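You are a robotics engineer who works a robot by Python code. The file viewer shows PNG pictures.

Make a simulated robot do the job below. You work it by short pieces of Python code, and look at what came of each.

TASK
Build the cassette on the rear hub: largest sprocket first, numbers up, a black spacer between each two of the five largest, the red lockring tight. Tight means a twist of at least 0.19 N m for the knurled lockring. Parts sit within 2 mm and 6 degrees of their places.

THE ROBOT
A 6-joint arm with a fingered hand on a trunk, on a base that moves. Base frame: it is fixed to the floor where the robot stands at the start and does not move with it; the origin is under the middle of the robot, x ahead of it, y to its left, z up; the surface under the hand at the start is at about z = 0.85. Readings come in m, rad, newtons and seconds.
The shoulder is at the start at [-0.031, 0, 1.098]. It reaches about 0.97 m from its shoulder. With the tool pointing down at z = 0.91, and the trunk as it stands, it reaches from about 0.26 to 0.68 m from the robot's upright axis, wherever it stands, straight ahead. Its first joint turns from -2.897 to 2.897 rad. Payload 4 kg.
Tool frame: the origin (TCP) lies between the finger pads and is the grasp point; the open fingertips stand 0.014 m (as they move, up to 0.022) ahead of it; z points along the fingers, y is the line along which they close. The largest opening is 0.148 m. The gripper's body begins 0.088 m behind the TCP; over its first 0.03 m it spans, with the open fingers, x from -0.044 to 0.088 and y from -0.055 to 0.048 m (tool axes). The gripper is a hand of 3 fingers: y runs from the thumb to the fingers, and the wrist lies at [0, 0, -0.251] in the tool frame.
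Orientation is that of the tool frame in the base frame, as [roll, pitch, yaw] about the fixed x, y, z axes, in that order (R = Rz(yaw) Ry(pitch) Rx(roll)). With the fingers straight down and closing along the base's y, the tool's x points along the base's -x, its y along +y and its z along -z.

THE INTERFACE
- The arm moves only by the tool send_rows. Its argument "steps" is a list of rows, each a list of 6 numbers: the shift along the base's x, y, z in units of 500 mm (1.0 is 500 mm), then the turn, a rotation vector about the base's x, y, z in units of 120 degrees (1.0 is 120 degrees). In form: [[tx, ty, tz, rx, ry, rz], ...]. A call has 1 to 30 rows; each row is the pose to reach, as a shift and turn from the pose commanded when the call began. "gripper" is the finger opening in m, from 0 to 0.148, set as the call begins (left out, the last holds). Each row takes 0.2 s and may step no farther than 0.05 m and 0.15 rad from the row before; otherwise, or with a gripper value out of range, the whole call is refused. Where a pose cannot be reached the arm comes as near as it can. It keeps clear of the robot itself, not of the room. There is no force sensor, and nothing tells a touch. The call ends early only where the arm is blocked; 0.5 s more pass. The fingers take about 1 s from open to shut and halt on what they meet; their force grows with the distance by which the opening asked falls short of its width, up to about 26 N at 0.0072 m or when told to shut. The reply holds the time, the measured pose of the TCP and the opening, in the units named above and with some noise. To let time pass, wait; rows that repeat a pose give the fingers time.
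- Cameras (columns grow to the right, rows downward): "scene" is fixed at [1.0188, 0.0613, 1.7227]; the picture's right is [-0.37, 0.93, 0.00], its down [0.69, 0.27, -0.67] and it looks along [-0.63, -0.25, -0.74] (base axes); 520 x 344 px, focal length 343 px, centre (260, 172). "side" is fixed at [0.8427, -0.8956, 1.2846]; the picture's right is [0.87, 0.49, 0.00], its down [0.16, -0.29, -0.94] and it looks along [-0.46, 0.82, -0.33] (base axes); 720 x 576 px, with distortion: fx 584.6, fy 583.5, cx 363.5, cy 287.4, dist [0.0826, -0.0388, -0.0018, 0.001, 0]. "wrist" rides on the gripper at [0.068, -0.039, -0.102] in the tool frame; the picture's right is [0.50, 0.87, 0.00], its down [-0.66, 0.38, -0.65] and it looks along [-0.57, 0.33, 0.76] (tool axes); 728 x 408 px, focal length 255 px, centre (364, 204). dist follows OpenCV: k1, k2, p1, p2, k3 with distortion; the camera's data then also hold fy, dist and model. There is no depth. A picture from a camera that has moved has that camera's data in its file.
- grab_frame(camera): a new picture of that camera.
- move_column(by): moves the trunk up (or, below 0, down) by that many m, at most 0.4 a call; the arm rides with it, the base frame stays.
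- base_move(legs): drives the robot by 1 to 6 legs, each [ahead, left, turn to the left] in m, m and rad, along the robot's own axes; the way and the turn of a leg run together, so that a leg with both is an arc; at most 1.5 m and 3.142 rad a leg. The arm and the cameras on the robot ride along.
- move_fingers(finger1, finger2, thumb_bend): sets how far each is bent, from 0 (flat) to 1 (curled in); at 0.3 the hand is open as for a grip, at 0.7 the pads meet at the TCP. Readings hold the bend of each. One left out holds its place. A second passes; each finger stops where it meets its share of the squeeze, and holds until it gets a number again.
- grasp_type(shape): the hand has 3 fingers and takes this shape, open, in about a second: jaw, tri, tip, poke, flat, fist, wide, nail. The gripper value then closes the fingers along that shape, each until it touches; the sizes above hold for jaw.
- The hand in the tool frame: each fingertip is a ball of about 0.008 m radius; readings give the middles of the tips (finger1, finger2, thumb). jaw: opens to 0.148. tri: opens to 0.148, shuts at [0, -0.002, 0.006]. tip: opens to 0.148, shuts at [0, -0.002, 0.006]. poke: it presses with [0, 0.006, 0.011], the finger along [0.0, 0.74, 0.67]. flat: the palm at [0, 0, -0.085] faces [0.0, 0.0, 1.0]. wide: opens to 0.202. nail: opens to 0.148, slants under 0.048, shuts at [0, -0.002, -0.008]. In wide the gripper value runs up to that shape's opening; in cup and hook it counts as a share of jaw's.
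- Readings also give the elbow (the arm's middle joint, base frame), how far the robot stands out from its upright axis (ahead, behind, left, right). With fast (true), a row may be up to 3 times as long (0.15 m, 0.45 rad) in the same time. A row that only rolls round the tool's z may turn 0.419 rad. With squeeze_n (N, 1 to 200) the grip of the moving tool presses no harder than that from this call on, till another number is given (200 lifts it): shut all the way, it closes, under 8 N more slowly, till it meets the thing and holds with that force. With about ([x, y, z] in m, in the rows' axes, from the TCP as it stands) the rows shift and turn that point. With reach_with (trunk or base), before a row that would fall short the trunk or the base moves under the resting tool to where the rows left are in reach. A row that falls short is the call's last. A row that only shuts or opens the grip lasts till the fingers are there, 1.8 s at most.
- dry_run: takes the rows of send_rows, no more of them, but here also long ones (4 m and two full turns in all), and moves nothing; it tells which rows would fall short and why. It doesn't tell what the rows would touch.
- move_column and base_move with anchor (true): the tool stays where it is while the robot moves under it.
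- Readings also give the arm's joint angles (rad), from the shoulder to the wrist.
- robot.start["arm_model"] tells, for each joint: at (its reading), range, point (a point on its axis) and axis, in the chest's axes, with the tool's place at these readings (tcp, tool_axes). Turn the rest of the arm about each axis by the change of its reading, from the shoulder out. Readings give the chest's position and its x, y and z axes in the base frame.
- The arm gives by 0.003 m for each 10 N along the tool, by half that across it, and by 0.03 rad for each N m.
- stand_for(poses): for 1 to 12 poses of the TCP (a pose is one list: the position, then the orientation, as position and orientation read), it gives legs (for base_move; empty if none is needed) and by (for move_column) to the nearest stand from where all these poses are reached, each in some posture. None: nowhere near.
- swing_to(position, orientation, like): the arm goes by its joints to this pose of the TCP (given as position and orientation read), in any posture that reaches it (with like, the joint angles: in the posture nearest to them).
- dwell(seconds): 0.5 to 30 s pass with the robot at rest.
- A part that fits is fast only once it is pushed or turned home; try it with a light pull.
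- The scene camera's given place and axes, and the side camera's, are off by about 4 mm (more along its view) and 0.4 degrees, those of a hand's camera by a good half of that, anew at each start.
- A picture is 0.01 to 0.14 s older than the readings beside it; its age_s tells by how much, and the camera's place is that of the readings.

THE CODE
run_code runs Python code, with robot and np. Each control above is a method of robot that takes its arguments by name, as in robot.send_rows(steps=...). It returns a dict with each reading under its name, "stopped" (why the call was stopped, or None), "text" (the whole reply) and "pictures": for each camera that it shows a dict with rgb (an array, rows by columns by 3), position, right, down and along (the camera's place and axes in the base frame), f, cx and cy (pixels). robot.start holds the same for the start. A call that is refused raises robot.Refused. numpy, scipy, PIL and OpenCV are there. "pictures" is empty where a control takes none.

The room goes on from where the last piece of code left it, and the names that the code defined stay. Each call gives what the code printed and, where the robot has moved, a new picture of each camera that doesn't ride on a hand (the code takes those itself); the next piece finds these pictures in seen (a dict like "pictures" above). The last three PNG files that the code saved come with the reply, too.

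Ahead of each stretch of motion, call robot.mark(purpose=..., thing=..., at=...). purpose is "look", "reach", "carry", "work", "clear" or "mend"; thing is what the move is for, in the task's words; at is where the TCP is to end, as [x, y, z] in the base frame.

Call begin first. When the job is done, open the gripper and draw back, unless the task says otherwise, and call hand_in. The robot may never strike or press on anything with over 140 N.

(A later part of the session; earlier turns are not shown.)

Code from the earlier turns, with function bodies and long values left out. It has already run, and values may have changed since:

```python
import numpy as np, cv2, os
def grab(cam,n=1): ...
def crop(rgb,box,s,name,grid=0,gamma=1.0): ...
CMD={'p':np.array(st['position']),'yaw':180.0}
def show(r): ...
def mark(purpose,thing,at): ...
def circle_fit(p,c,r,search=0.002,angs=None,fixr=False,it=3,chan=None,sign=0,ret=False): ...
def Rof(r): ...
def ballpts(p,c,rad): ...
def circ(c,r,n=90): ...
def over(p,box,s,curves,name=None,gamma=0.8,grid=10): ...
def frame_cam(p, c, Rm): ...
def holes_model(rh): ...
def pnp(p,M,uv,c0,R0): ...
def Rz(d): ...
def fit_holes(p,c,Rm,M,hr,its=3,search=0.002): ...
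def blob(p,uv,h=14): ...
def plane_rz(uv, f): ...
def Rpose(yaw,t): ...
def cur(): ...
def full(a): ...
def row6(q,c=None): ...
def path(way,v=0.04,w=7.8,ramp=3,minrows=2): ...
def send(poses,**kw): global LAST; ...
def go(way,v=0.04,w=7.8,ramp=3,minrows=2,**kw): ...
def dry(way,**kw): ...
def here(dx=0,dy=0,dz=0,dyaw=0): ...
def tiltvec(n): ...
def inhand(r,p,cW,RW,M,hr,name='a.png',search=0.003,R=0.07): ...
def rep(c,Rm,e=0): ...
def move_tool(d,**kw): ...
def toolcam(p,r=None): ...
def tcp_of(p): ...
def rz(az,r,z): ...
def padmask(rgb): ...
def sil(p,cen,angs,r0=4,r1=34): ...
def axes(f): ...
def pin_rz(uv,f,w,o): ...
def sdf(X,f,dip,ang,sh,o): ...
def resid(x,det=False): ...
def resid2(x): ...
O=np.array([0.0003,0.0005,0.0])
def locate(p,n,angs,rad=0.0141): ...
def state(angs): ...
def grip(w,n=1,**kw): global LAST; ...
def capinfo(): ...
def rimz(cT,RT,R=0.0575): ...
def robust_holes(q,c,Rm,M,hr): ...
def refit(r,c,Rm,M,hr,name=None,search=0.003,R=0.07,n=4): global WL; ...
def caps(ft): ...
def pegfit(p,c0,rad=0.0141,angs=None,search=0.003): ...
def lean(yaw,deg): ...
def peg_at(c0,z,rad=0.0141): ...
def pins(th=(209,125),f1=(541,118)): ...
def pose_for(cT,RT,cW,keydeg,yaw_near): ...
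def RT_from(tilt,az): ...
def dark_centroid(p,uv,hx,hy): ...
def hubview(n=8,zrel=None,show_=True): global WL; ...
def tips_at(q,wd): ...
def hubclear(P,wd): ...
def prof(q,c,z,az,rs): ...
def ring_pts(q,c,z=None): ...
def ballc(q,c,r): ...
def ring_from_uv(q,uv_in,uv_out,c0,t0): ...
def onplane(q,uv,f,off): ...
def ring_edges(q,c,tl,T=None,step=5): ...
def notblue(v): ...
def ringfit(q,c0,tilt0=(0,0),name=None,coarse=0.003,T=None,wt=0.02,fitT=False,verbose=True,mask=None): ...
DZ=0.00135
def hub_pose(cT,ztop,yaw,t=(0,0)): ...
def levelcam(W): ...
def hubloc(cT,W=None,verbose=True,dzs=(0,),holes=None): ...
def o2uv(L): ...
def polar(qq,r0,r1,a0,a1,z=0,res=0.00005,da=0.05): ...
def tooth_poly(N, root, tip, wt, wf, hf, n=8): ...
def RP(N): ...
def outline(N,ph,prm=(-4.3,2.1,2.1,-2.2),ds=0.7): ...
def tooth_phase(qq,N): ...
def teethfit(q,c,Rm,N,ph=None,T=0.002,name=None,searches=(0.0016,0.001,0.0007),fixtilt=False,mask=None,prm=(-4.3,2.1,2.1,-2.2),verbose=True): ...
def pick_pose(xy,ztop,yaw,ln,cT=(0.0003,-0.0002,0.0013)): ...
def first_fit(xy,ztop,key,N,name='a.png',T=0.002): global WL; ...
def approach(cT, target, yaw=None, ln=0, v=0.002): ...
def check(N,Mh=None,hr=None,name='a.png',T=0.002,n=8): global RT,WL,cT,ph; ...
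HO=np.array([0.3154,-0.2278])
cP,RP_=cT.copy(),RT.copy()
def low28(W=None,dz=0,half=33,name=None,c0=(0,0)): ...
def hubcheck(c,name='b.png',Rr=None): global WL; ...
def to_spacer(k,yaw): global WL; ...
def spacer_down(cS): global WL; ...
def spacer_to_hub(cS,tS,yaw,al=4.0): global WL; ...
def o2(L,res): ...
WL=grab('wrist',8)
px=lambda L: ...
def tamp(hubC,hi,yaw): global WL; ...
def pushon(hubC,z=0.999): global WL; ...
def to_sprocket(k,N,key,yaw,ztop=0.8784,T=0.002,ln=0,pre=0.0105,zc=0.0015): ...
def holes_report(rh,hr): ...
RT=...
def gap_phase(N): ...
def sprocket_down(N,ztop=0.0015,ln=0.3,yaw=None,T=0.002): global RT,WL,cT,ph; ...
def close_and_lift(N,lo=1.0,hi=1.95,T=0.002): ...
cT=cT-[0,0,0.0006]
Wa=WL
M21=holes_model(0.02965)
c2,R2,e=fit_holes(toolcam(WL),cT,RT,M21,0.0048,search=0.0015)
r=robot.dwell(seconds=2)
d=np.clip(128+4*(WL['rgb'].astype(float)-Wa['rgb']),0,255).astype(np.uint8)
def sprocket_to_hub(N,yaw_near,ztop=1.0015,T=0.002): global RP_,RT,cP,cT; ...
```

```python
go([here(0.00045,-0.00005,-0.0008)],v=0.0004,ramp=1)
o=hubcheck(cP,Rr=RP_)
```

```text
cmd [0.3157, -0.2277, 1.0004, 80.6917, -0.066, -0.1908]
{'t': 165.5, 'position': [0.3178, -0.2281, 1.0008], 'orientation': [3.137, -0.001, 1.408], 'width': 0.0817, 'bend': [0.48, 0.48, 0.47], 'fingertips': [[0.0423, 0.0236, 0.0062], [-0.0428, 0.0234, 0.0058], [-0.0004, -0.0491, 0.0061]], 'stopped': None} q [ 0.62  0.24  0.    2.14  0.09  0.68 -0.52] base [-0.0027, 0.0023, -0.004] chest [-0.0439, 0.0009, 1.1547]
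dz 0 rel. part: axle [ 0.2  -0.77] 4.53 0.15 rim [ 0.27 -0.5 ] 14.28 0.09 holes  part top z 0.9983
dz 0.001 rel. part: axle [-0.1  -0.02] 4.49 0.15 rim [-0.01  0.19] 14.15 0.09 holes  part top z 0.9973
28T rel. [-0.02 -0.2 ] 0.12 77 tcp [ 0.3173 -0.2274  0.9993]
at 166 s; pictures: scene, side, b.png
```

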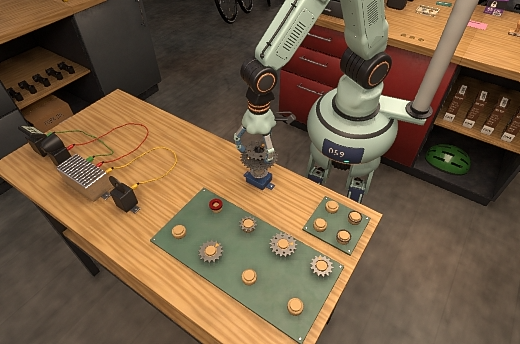

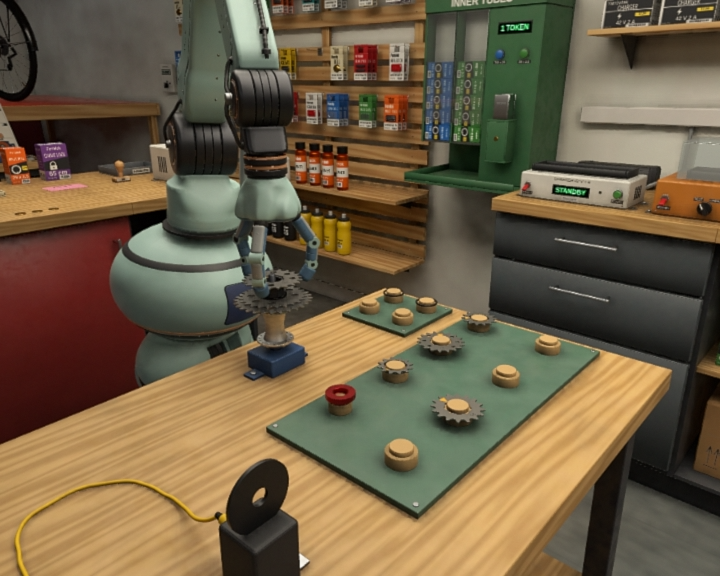

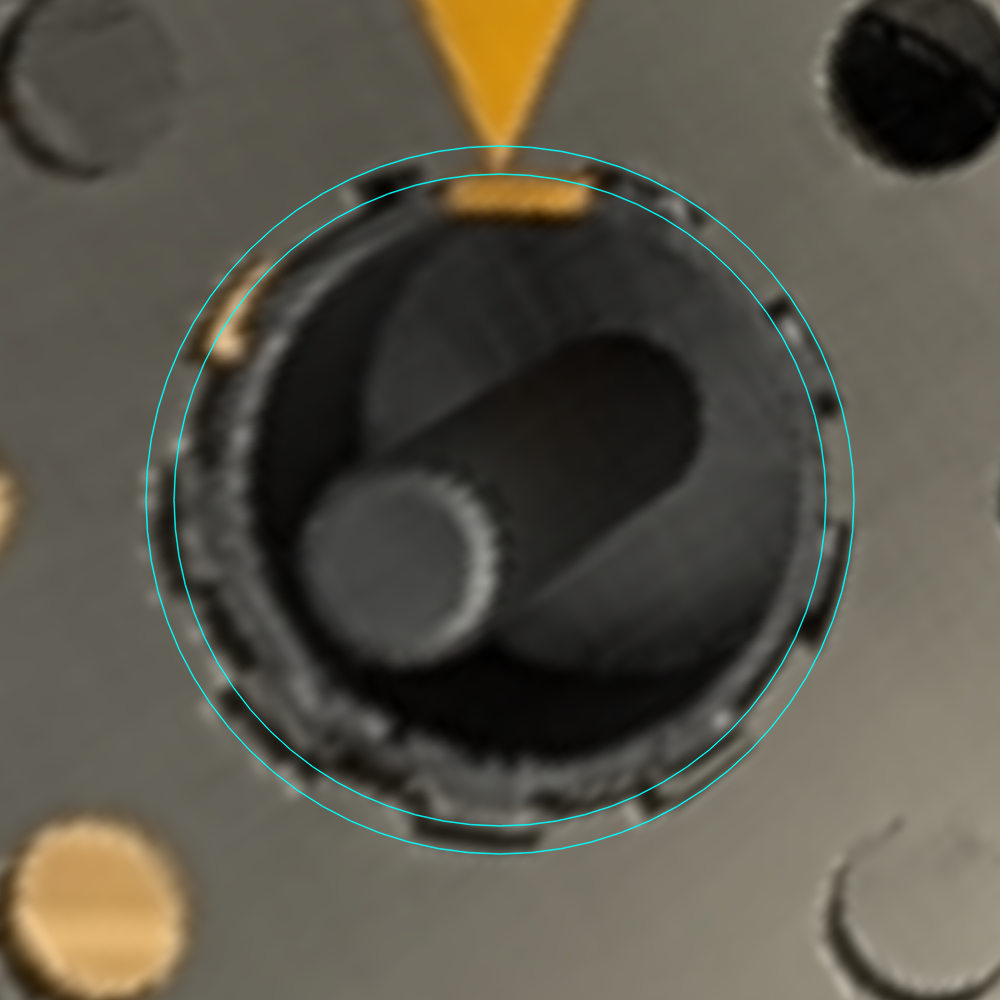

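```python
go([here(-0.0001,-0.0002,-0.0003),here(-0.0001,-0.0002,-0.0018)],v=0.0007,ramp=1)
check(21); o=hubcheck(cP,Rr=RP_)
```

```text
cmd [0.3156, -0.2279, 0.9986, 80.6917, -0.066, -0.1908]
{'t': 166.3, 'position': [0.3172, -0.2278, 0.9997], 'orientation': [3.137, -0.001, 1.408], 'width': 0.0817, 'bend': [0.48, 0.48, 0.47], 'fingertips': [[0.0423, 0.0236, 0.0062], [-0.0428, 0.0234, 0.0058], [-0.0004, -0.0491, 0.0061]], 'stopped': None} q [ 0.62  0.24  0.    2.14  0.09  0.68 -0.53] base [-0.0027, 0.0023, -0.004] chest [-0.0439, 0.0009, 1.1547]
in tool: centre mm [ 0.4  -0.05  0.7 ] tilt deg [ 0.27 -0.25] key az -87.61 err 0.12
   phase 3.67 n 334
   rim z [0.6 1.  0.5]
dz 0 rel. part: axle [ 0.41 -0.84] 4.53 0.13 rim [ 0.39 -0.54] 14.31 0.09 holes  part top z 0.9965
dz 0.001 rel. part: axle [ 0.09 -0.07] 4.48 0.13 rim [0.1  0.16] 14.17 0.08 holes  part top z 0.9955
28T rel. [ 0.2  -0.12] 0.1 77 tcp [ 0.3176 -0.2273  0.9991]
at 166 s; pictures: scene, side, a.png, b.png
```

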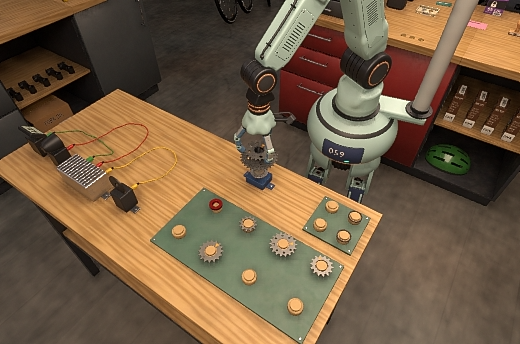

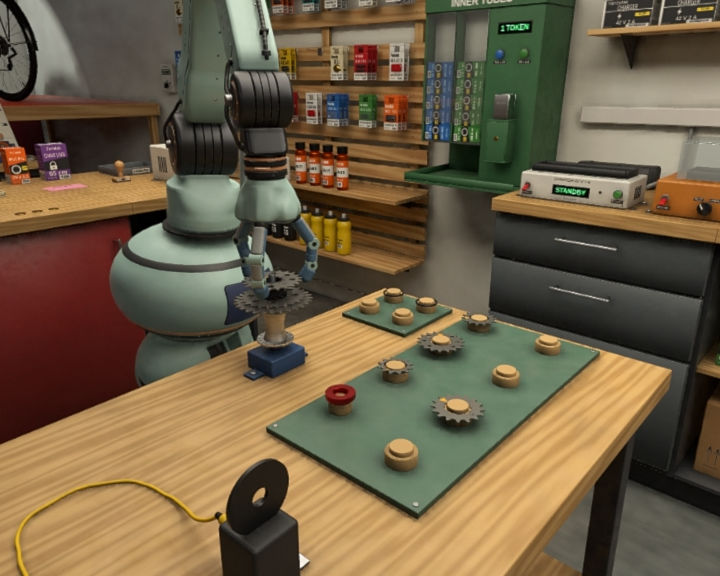

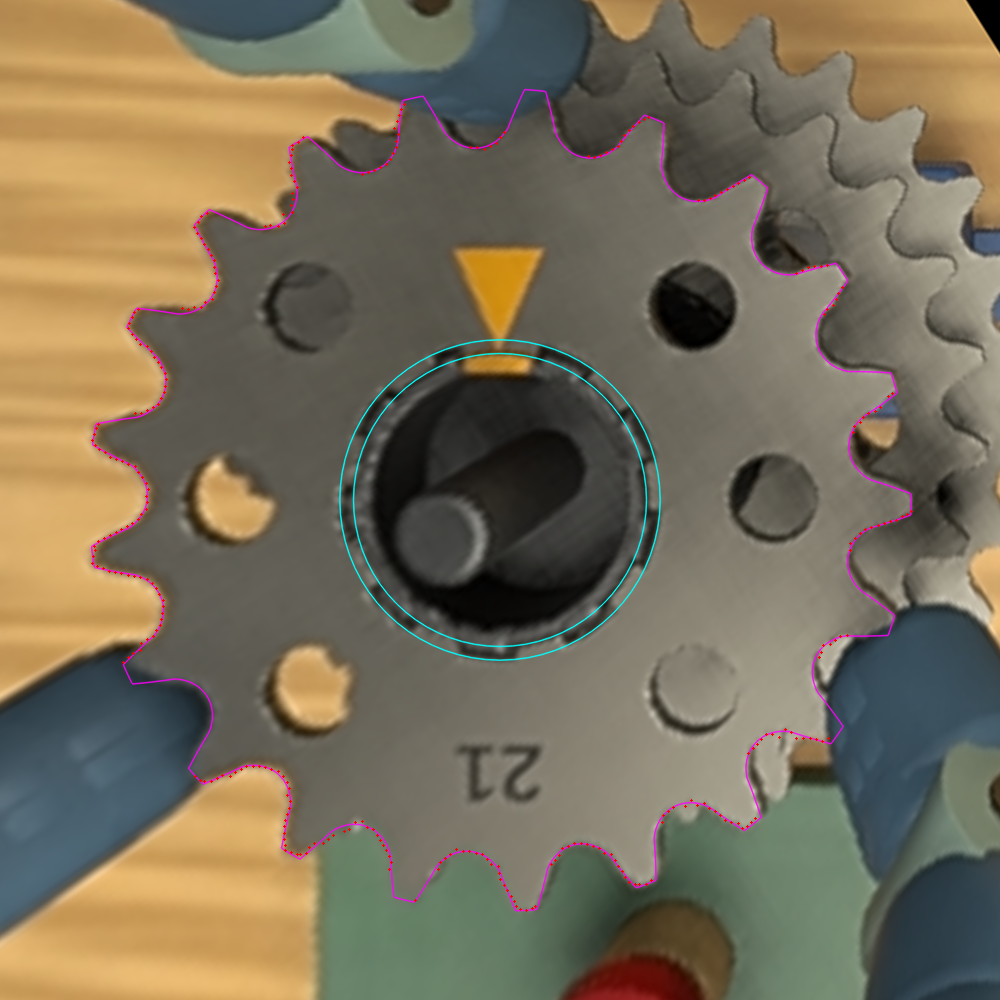

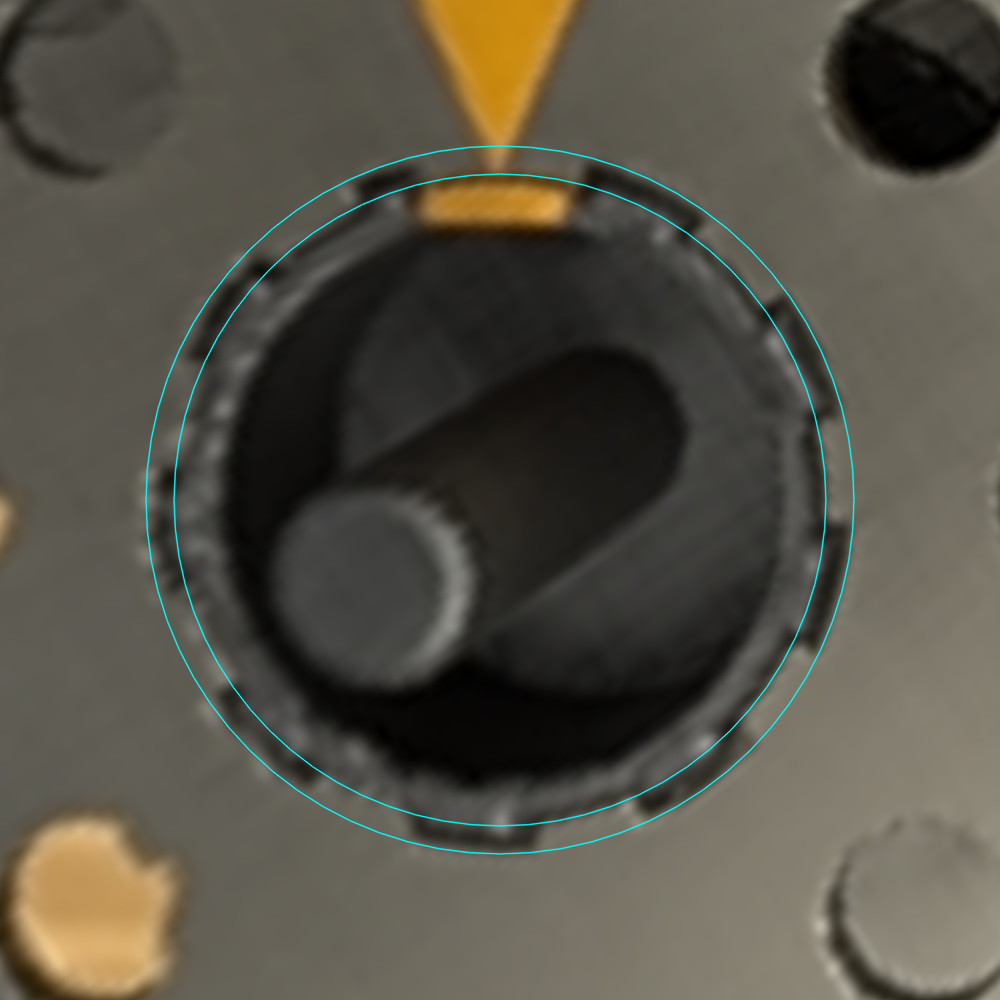

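```python
def run_down(N,zc,ztop_exp,T=0.002):
    global cT
    go([here(dz=zc-CMD['p'][2])],v=0.0035,ramp=4)
    check(N,T=T,name=None)
    mark('clear','%dT sprocket'%N,here(dz=0.05))
    grip(round(2*RP(N)+0.011,4))
    cT=np.r_[cP[:2],CMD['p'][2]-DZ-ztop_exp]; check(N,T=T)
    Lq,Rm=levelcam(WL); print('top z',round((Rm@cT)[2]+CMD['p'][2]-DZ,4),'tilt',np.round(np.degrees((Rm@RT)[:2,2]),2),'key',round(np.degrees(np.arctan2(*(Rm@RT)[[1,0],0])),2))
    D=grab('side',10); crop(D['rgb'],(225,245,325,325),10,'d.png',10,0.7)
run_down(21,0.9857,0.9752)
```

```text
cmd [0.3156, -0.2279, 0.9857, 80.6917, -0.066, -0.1908]
{'t': 168.0, 'position': [0.3173, -0.2276, 0.9855], 'orientation': [3.137, -0.001, 1.408], 'width': 0.0817, 'bend': [0.48, 0.48, 0.47], 'fingertips': [[0.0423, 0.0236, 0.0062], [-0.0428, 0.0234, 0.0058], [-0.0004, -0.0491, 0.0061]], 'stopped': None} q [ 0.62  0.27  0.    2.15  0.1   0.64 -0.53] base [-0.0027, 0.0023, -0.004] chest [-0.0439, 0.0009, 1.1547]
in tool: centre mm [ 0.58 -0.1   0.4 ] tilt deg [ 0.42 -0.05] key az -87.71 err 0.14
   phase 3.71 n 316
   rim z [0.2 0.7 0.4]
{'t': 169.0, 'position': [0.3174, -0.2277, 0.9859], 'orientation': [3.137, -0.001, 1.408], 'width': 0.0961, 'bend': [0.44, 0.44, 0.45], 'fingertips': [[0.0494, 0.0282, 0.0059], [-0.049, 0.0277, 0.0061], [0.0001, -0.057, 0.0061]], 'stopped': None} q [ 0.62  0.27  0.    2.15  0.1   0.64 -0.53] base [-0.0027, 0.0023, -0.004] chest [-0.044, 0.0009, 1.1547]
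in tool: centre mm [ 0.39 -0.12  8.24] tilt deg [-0.09 -0.34] key az -87.85 err 0.14
   phase 3.11 n 307
   rim z [8.4 8.3 8. ]
top z 0.9761 tilt [0.19 0.11] key 168.08
at 169 s; pictures: scene, side, a.png, d.png
```

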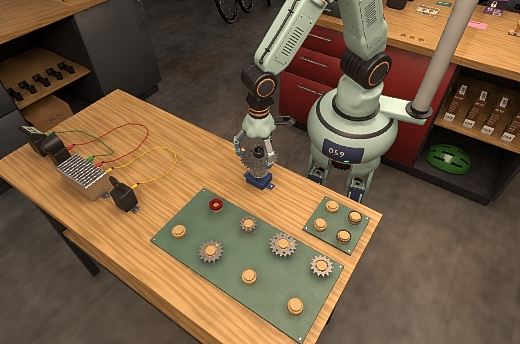

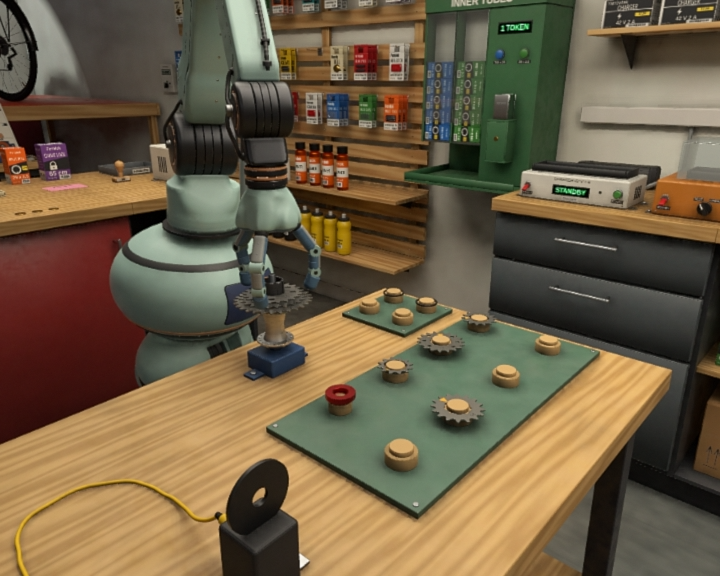

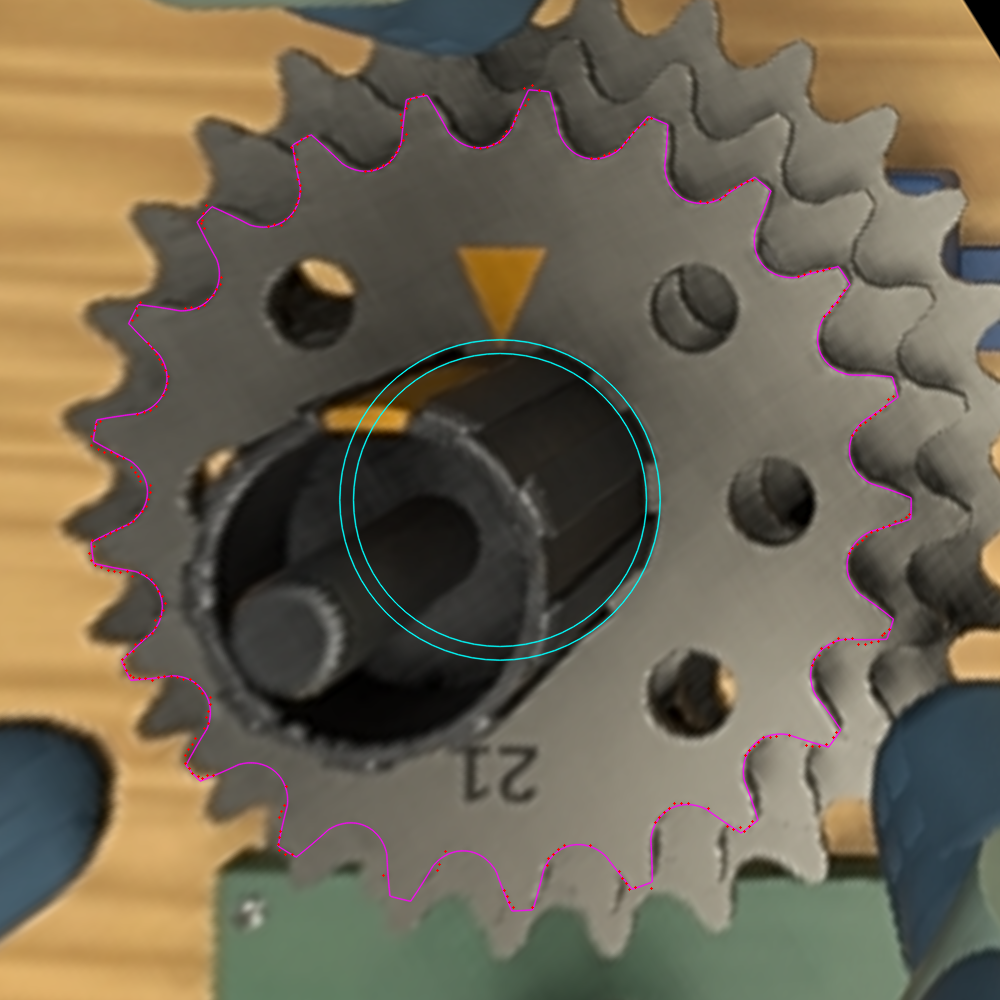

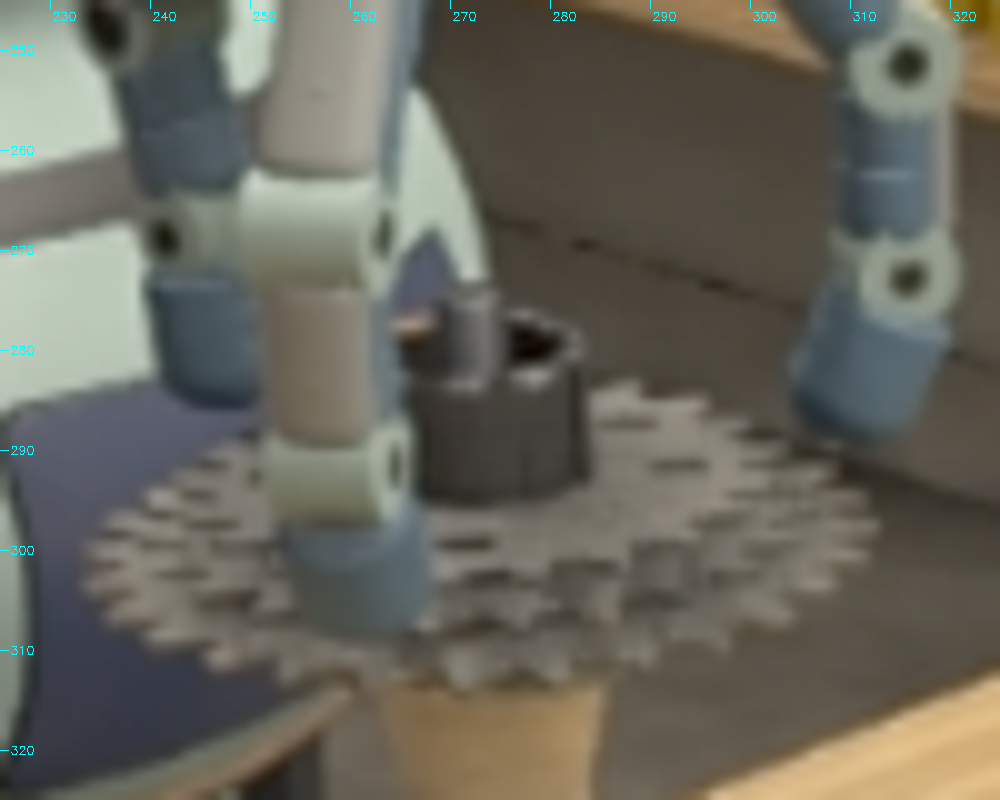

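```python
go([(0.3158,-0.2225,1.04,80.7,0,0)],v=0.035,ramp=2)
cS,tS=to_spacer('sD',80.7)
```

```text
cmd [0.3158, -0.2225, 1.04, 80.7, 0.0, 0.0]
{'t': 170.1, 'position': [0.3174, -0.2215, 1.0412], 'orientation': [3.137, -0.001, 1.408], 'width': 0.0962, 'bend': [0.44, 0.44, 0.45], 'fingertips': [[0.0494, 0.0282, 0.0059], [-0.049, 0.0277, 0.0061], [0.0001, -0.057, 0.0061]], 'stopped': None} q [ 0.61  0.16  0.    2.11  0.08  0.79 -0.5 ] base [-0.0027, 0.0023, -0.004] chest [-0.0439, 0.0009, 1.1547]
13 rows every row is in reach
24.3
cmd [0.3599, 0.098, 0.8866, 80.7, 0.0, 0.0]
{'t': 173.0, 'position': [0.3619, 0.0984, 0.8879], 'orientation': [3.139, 0.001, 1.408], 'width': 0.0519, 'bend': [0.55, 0.56, 0.56], 'fingertips': [[0.03, 0.017, 0.0064], [-0.0299, 0.0173, 0.0056], [0.0007, -0.0352, 0.0058]], 'stopped': None} q [-0.26  0.47  0.    2.22 -0.08  0.36  0.5 ] base [-0.0027, 0.0023, -0.004] chest [-0.0438, 0.001, 1.1547]
ring [0.04 0.9  8.08] tilt [-0.12  0.18] T 2.5 bias 0.01 n 143 err 0.109
peg (array([0.00005434, 0.00108329, 0.00508155]), np.float64(0.01410459171888995), 0.10693125056016137)
at 173 s; pictures: scene, side, r.png
```

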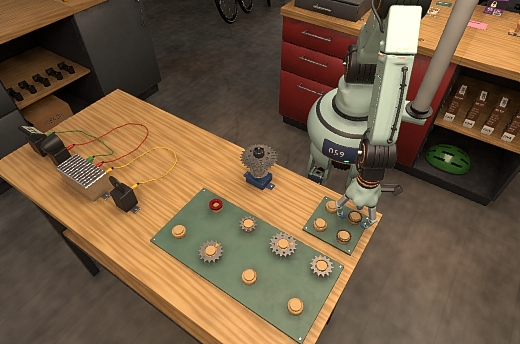

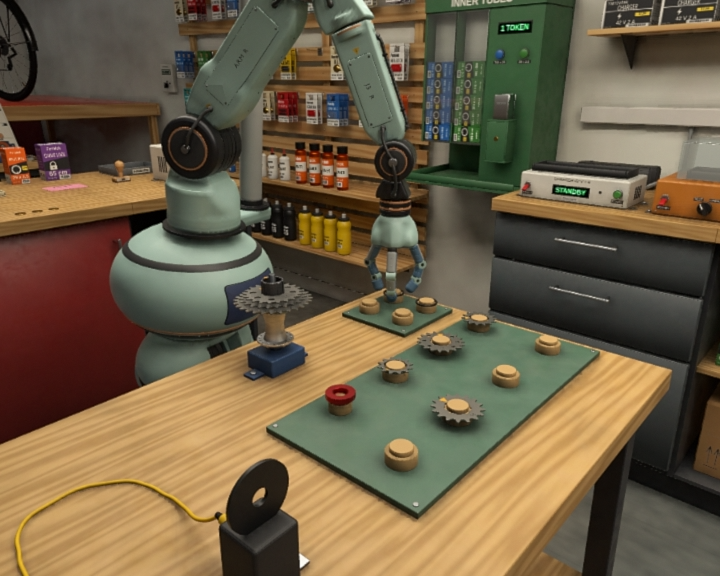

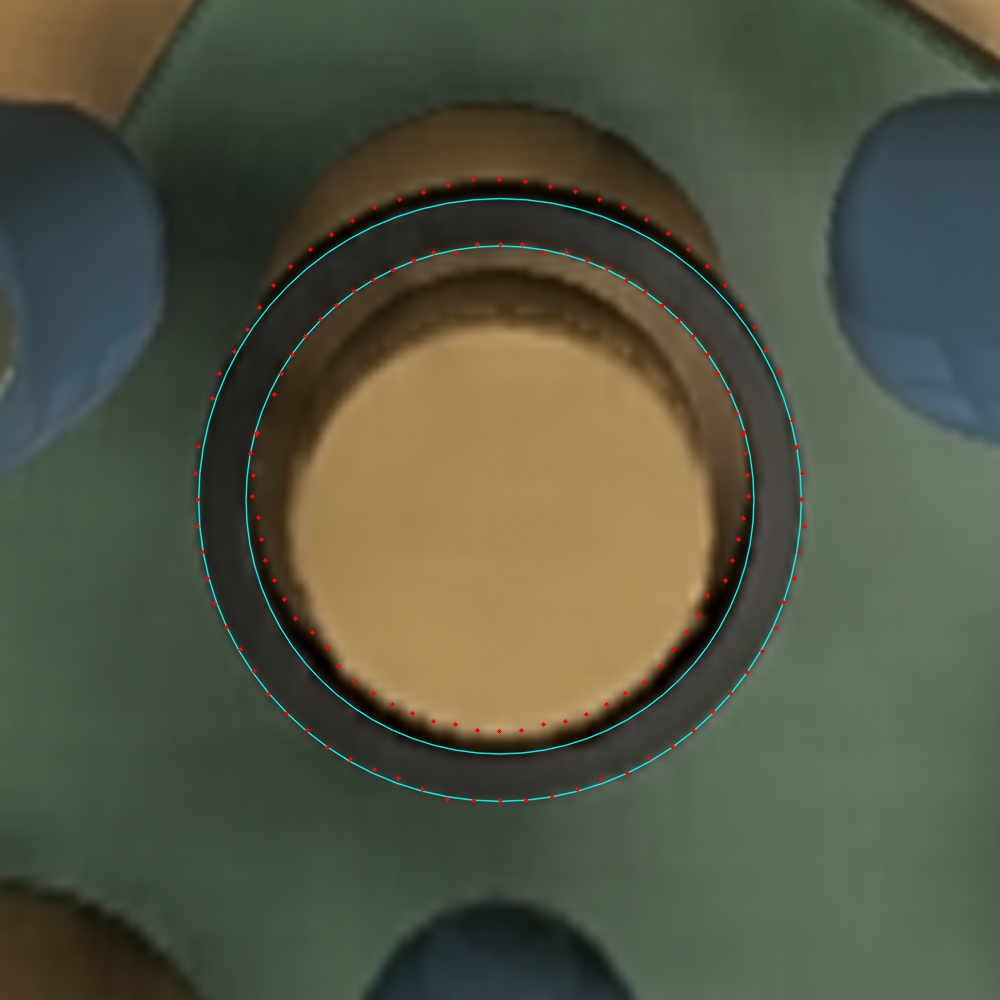

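```python
def spacer_grab(cS,zt=0.0023):
    global WL
    approach(cS,np.array([0.0,0.0004,zt]),v=0.0025)
    WL=grab('wrist',10); q=toolcam(WL)
    c,t=ringfit(q,[0.0,0.0004,0.0027],coarse=0.0015,name='r.png')
    print('peg',circle_fit(q,c-[0,0,0.003],0.0141,0.002,chan=[1,1,0],sign=-1))
    if not 2.1<c[2]*1000<3.1: print('height off'); return c,t
    grip(0.035,squeeze_n=5)
    WL=grab('wrist',8); c,t=ringfit(toolcam(WL),[-0.0006,0.0007,0.0022],coarse=0.001,name='r.png')
    if np.linalg.norm(t)<3 and 0.8<c[2]*1000<3.2:
        mark('carry','black spacer',[0.3155,-0.2276,0.99])
        go([here(dz=0.003)],v=0.002,minrows=3)
        WL=grab('wrist',10); c,t=ringfit(toolcam(WL),c,coarse=0,name='r.png')
    return c,t
cS,tS=spacer_grab(cS)
```

```text
cmd [0.3605, 0.0979, 0.8809, 80.7, 0.0, -0.0]
{'t': 174.0, 'position': [0.3627, 0.0988, 0.8814], 'orientation': [3.137, -0.001, 1.408], 'width': 0.0519, 'bend': [0.55, 0.56, 0.56], 'fingertips': [[0.03, 0.017, 0.0064], [-0.0299, 0.0173, 0.0056], [0.0007, -0.0352, 0.0058]], 'stopped': None} q [-0.26  0.48  0.    2.22 -0.08  0.34  0.49] base [-0.0027, 0.0023, -0.004] chest [-0.044, 0.0009, 1.1547]
ring [ 0.58 -0.6   2.82] tilt [-0.11  0.03] T 2.5 bias 0.01 n 133 err 0.074
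peg (array([ 0.00056917, -0.00044335, -0.0001841 ]), np.float64(0.014080097162601262), 0.08551059148829109)
{'t': 175.0, 'position': [0.3624, 0.0988, 0.8814], 'orientation': [3.137, -0.001, 1.408], 'width': 0.0391, 'bend': [0.6, 0.6, 0.6], 'fingertips': [[0.0225, 0.0133, 0.0053], [-0.0225, 0.0129, 0.0045], [0.0003, -0.0259, 0.0058]], 'stopped': None} q [-0.26  0.48  0.    2.22 -0.08  0.34  0.49] base [-0.0027, 0.0023, -0.004] chest [-0.044, 0.0009, 1.1547]
ring [0.2  1.02 1.43] tilt [ 0.78 -0.42] T 2.5 bias 0.06 n 110 err 0.109
cmd [0.3605, 0.0979, 0.8839, 80.7, 0.0, 0.0]
{'t': 176.0, 'position': [0.3633, 0.0988, 0.8846], 'orientation': [3.137, -0.001, 1.408], 'width': 0.0382, 'bend': [0.6, 0.6, 0.6], 'fingertips': [[0.024, 0.0144, 0.0064], [-0.0225, 0.0129, 0.0045], [0.0003, -0.0259, 0.0058]], 'stopped': None} q [-0.26  0.48  0.    2.22 -0.08  0.35  0.49] base [-0.0027, 0.0023, -0.004] chest [-0.0439, 0.0009, 1.1547]
ring [0.19 1.02 1.77] tilt [-0.47 -0.04] T 2.5 bias 0.0 n 115 err 0.08
at 176 s; pictures: scene, side, r.png
```

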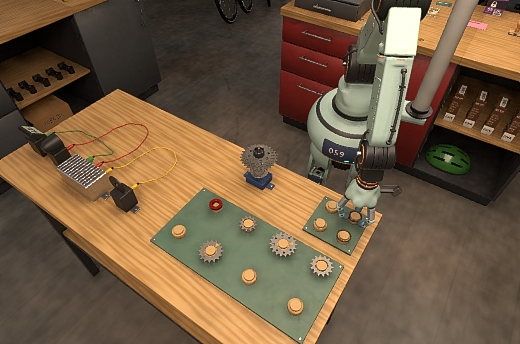

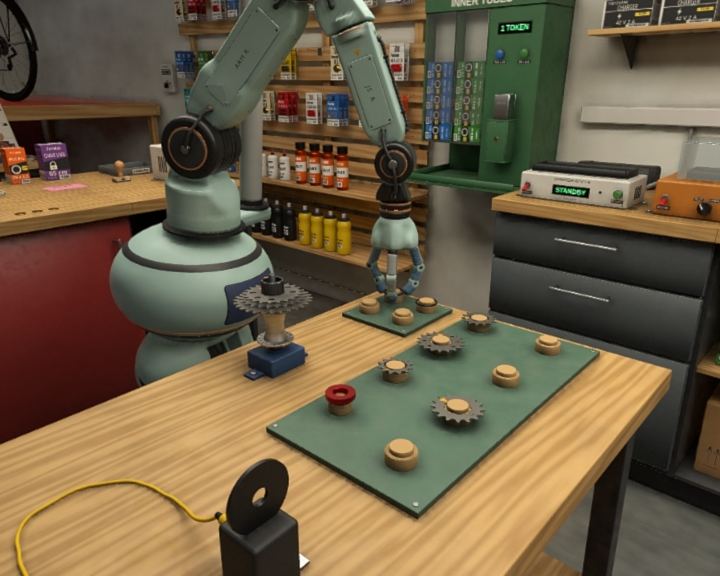

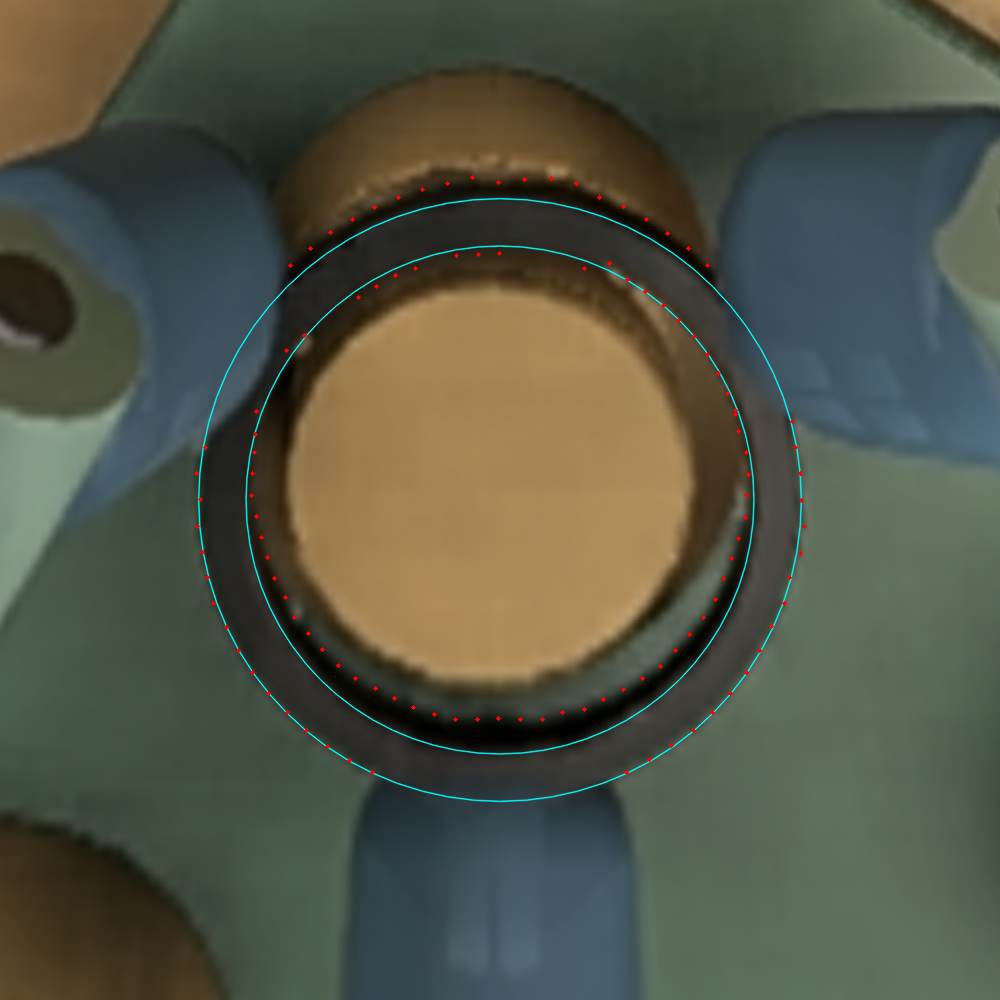

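```python
def ringcheck(wt=0.1):
    global WL,cS,tS
    WL=grab('wrist',10); cS,tS=ringfit(toolcam(WL),cS,tS,name='r.png',coarse=0,wt=wt)
    return hubcheck(cS,Rr=RT_from(tS,-30))
HO=np.array([0.3153,-0.2277])
cS0,tS0=cS.copy(),tS.copy()
def spacer_level(yaw):
    tg=np.r_[np.r_[HO,1.001+DZ]-Rpose(yaw,(0,0)).apply(cS-O),yaw,0,0]; c0=cur()
    way=[(c0[0],c0[1],0.96,c0[3],0,0),np.r_[(0.65*c0+0.35*tg)[:2],1.045,(0.65*c0+0.35*tg)[3:]],np.r_[tg[:2],1.055,tg[3:]],tg]
    P=dry(way,v=0.03); go(way,v=0.03)
    return ringcheck()
o=spacer_level(80.7)
```

```text
18 rows every row is in reach
cmd [0.3148, -0.2275, 1.0041, 80.7, 0.0, 0.0]
{'t': 179.9, 'position': [0.3159, -0.2264, 1.0044], 'orientation': [-3.14, -0.001, 1.408], 'width': 0.0383, 'bend': [0.6, 0.6, 0.6], 'fingertips': [[0.024, 0.0144, 0.0064], [-0.0224, 0.0128, 0.0058], [0.0003, -0.0259, 0.0058]], 'stopped': None} q [ 0.62  0.23  0.    2.13  0.09  0.7  -0.52] base [-0.0027, 0.0023, -0.004] chest [-0.0439, 0.0008, 1.1547]
ring [0.31 1.27 1.9 ] tilt [ 0.18 -0.57] T 2.5 bias -0.02 n 112 err 0.126
dz 0 rel. part: axle [ 0.28 -1.18] 4.58 0.11 rim [ 0.18 -0.92] 14.35 0.1 holes  part top z 1.0009
dz 0.001 rel. part: axle [-0.02 -0.45] 4.53 0.1 rim [-0.09 -0.25] 14.21 0.1 holes  part top z 0.9999
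28T rel. [-0.14 -0.19] 0.1 77 tcp [ 0.316  -0.2278  1.0045]
at 180 s; pictures: scene, side, r.png, b.png
```

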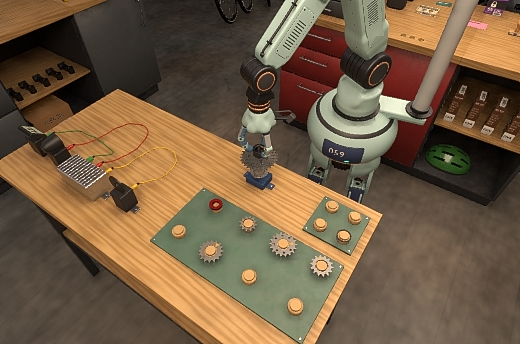

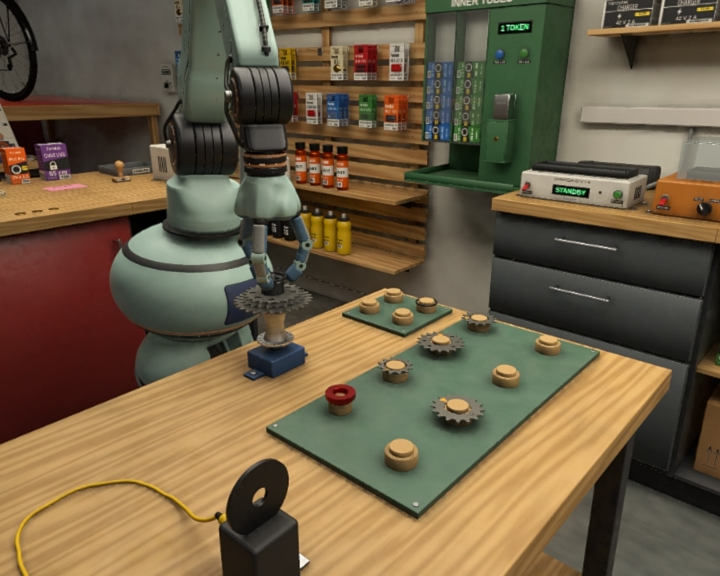

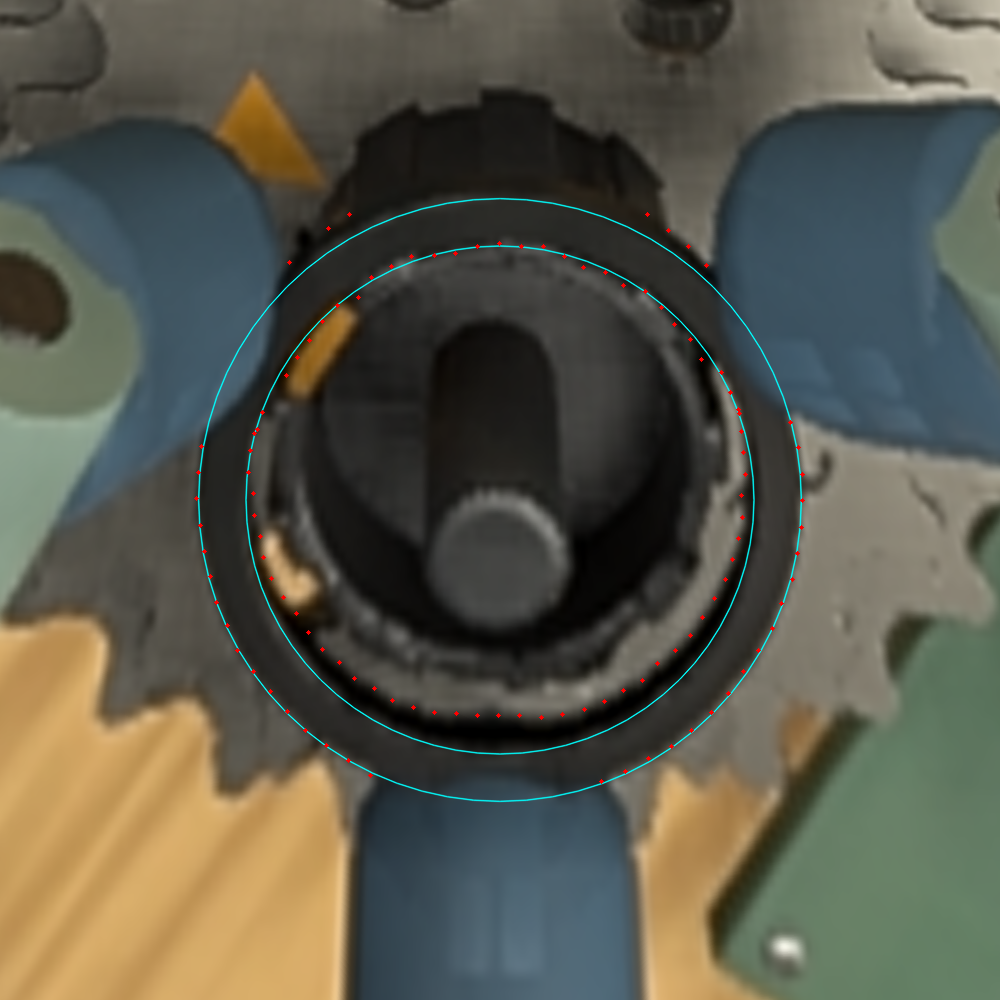

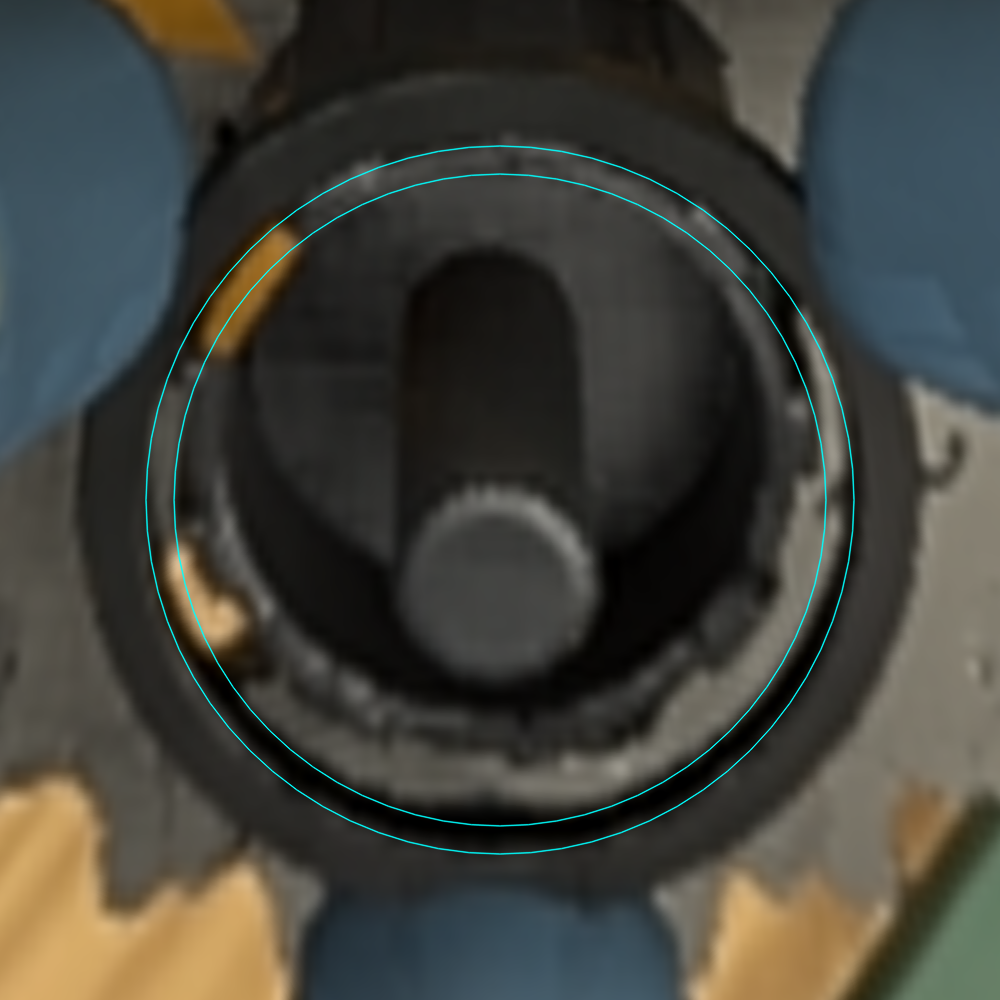

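```python
go([here(-0.00015,-0.0001,-0.0008),here(-0.00015,-0.0001,-0.0026)],v=0.001,ramp=2)
o=ringcheck()
```

```text
cmd [0.3147, -0.2276, 1.0015, 80.7, 0.0, 0.0]
{'t': 180.8, 'position': [0.3164, -0.2281, 1.0024], 'orientation': [-3.141, 0.001, 1.408], 'width': 0.0383, 'bend': [0.6, 0.6, 0.6], 'fingertips': [[0.0244, 0.0131, 0.0052], [-0.0224, 0.0128, 0.0058], [0.0003, -0.0259, 0.0058]], 'stopped': None} q [ 0.62  0.24  0.    2.13  0.09  0.69 -0.52] base [-0.0027, 0.0023, -0.004] chest [-0.044, 0.0009, 1.1547]
ring [-0.01  1.33  1.88] tilt [ 0.9 -1. ] T 2.5 bias -0.05 n 113 err 0.127
dz 0 rel. part: axle [-0.03 -0.05] 4.49 0.1 rim [-0.15  0.26] 14.26 0.09 holes  part top z 0.9983
dz 0.001 rel. part: axle [-0.34  0.69] 4.44 0.1 rim [-0.43  0.94] 14.13 0.09 holes  part top z 0.9973
28T rel. [-0.31  0.28] 0.13 77 tcp [ 0.3157 -0.2267  1.0008]
at 181 s; pictures: scene, side, r.png, b.png
```

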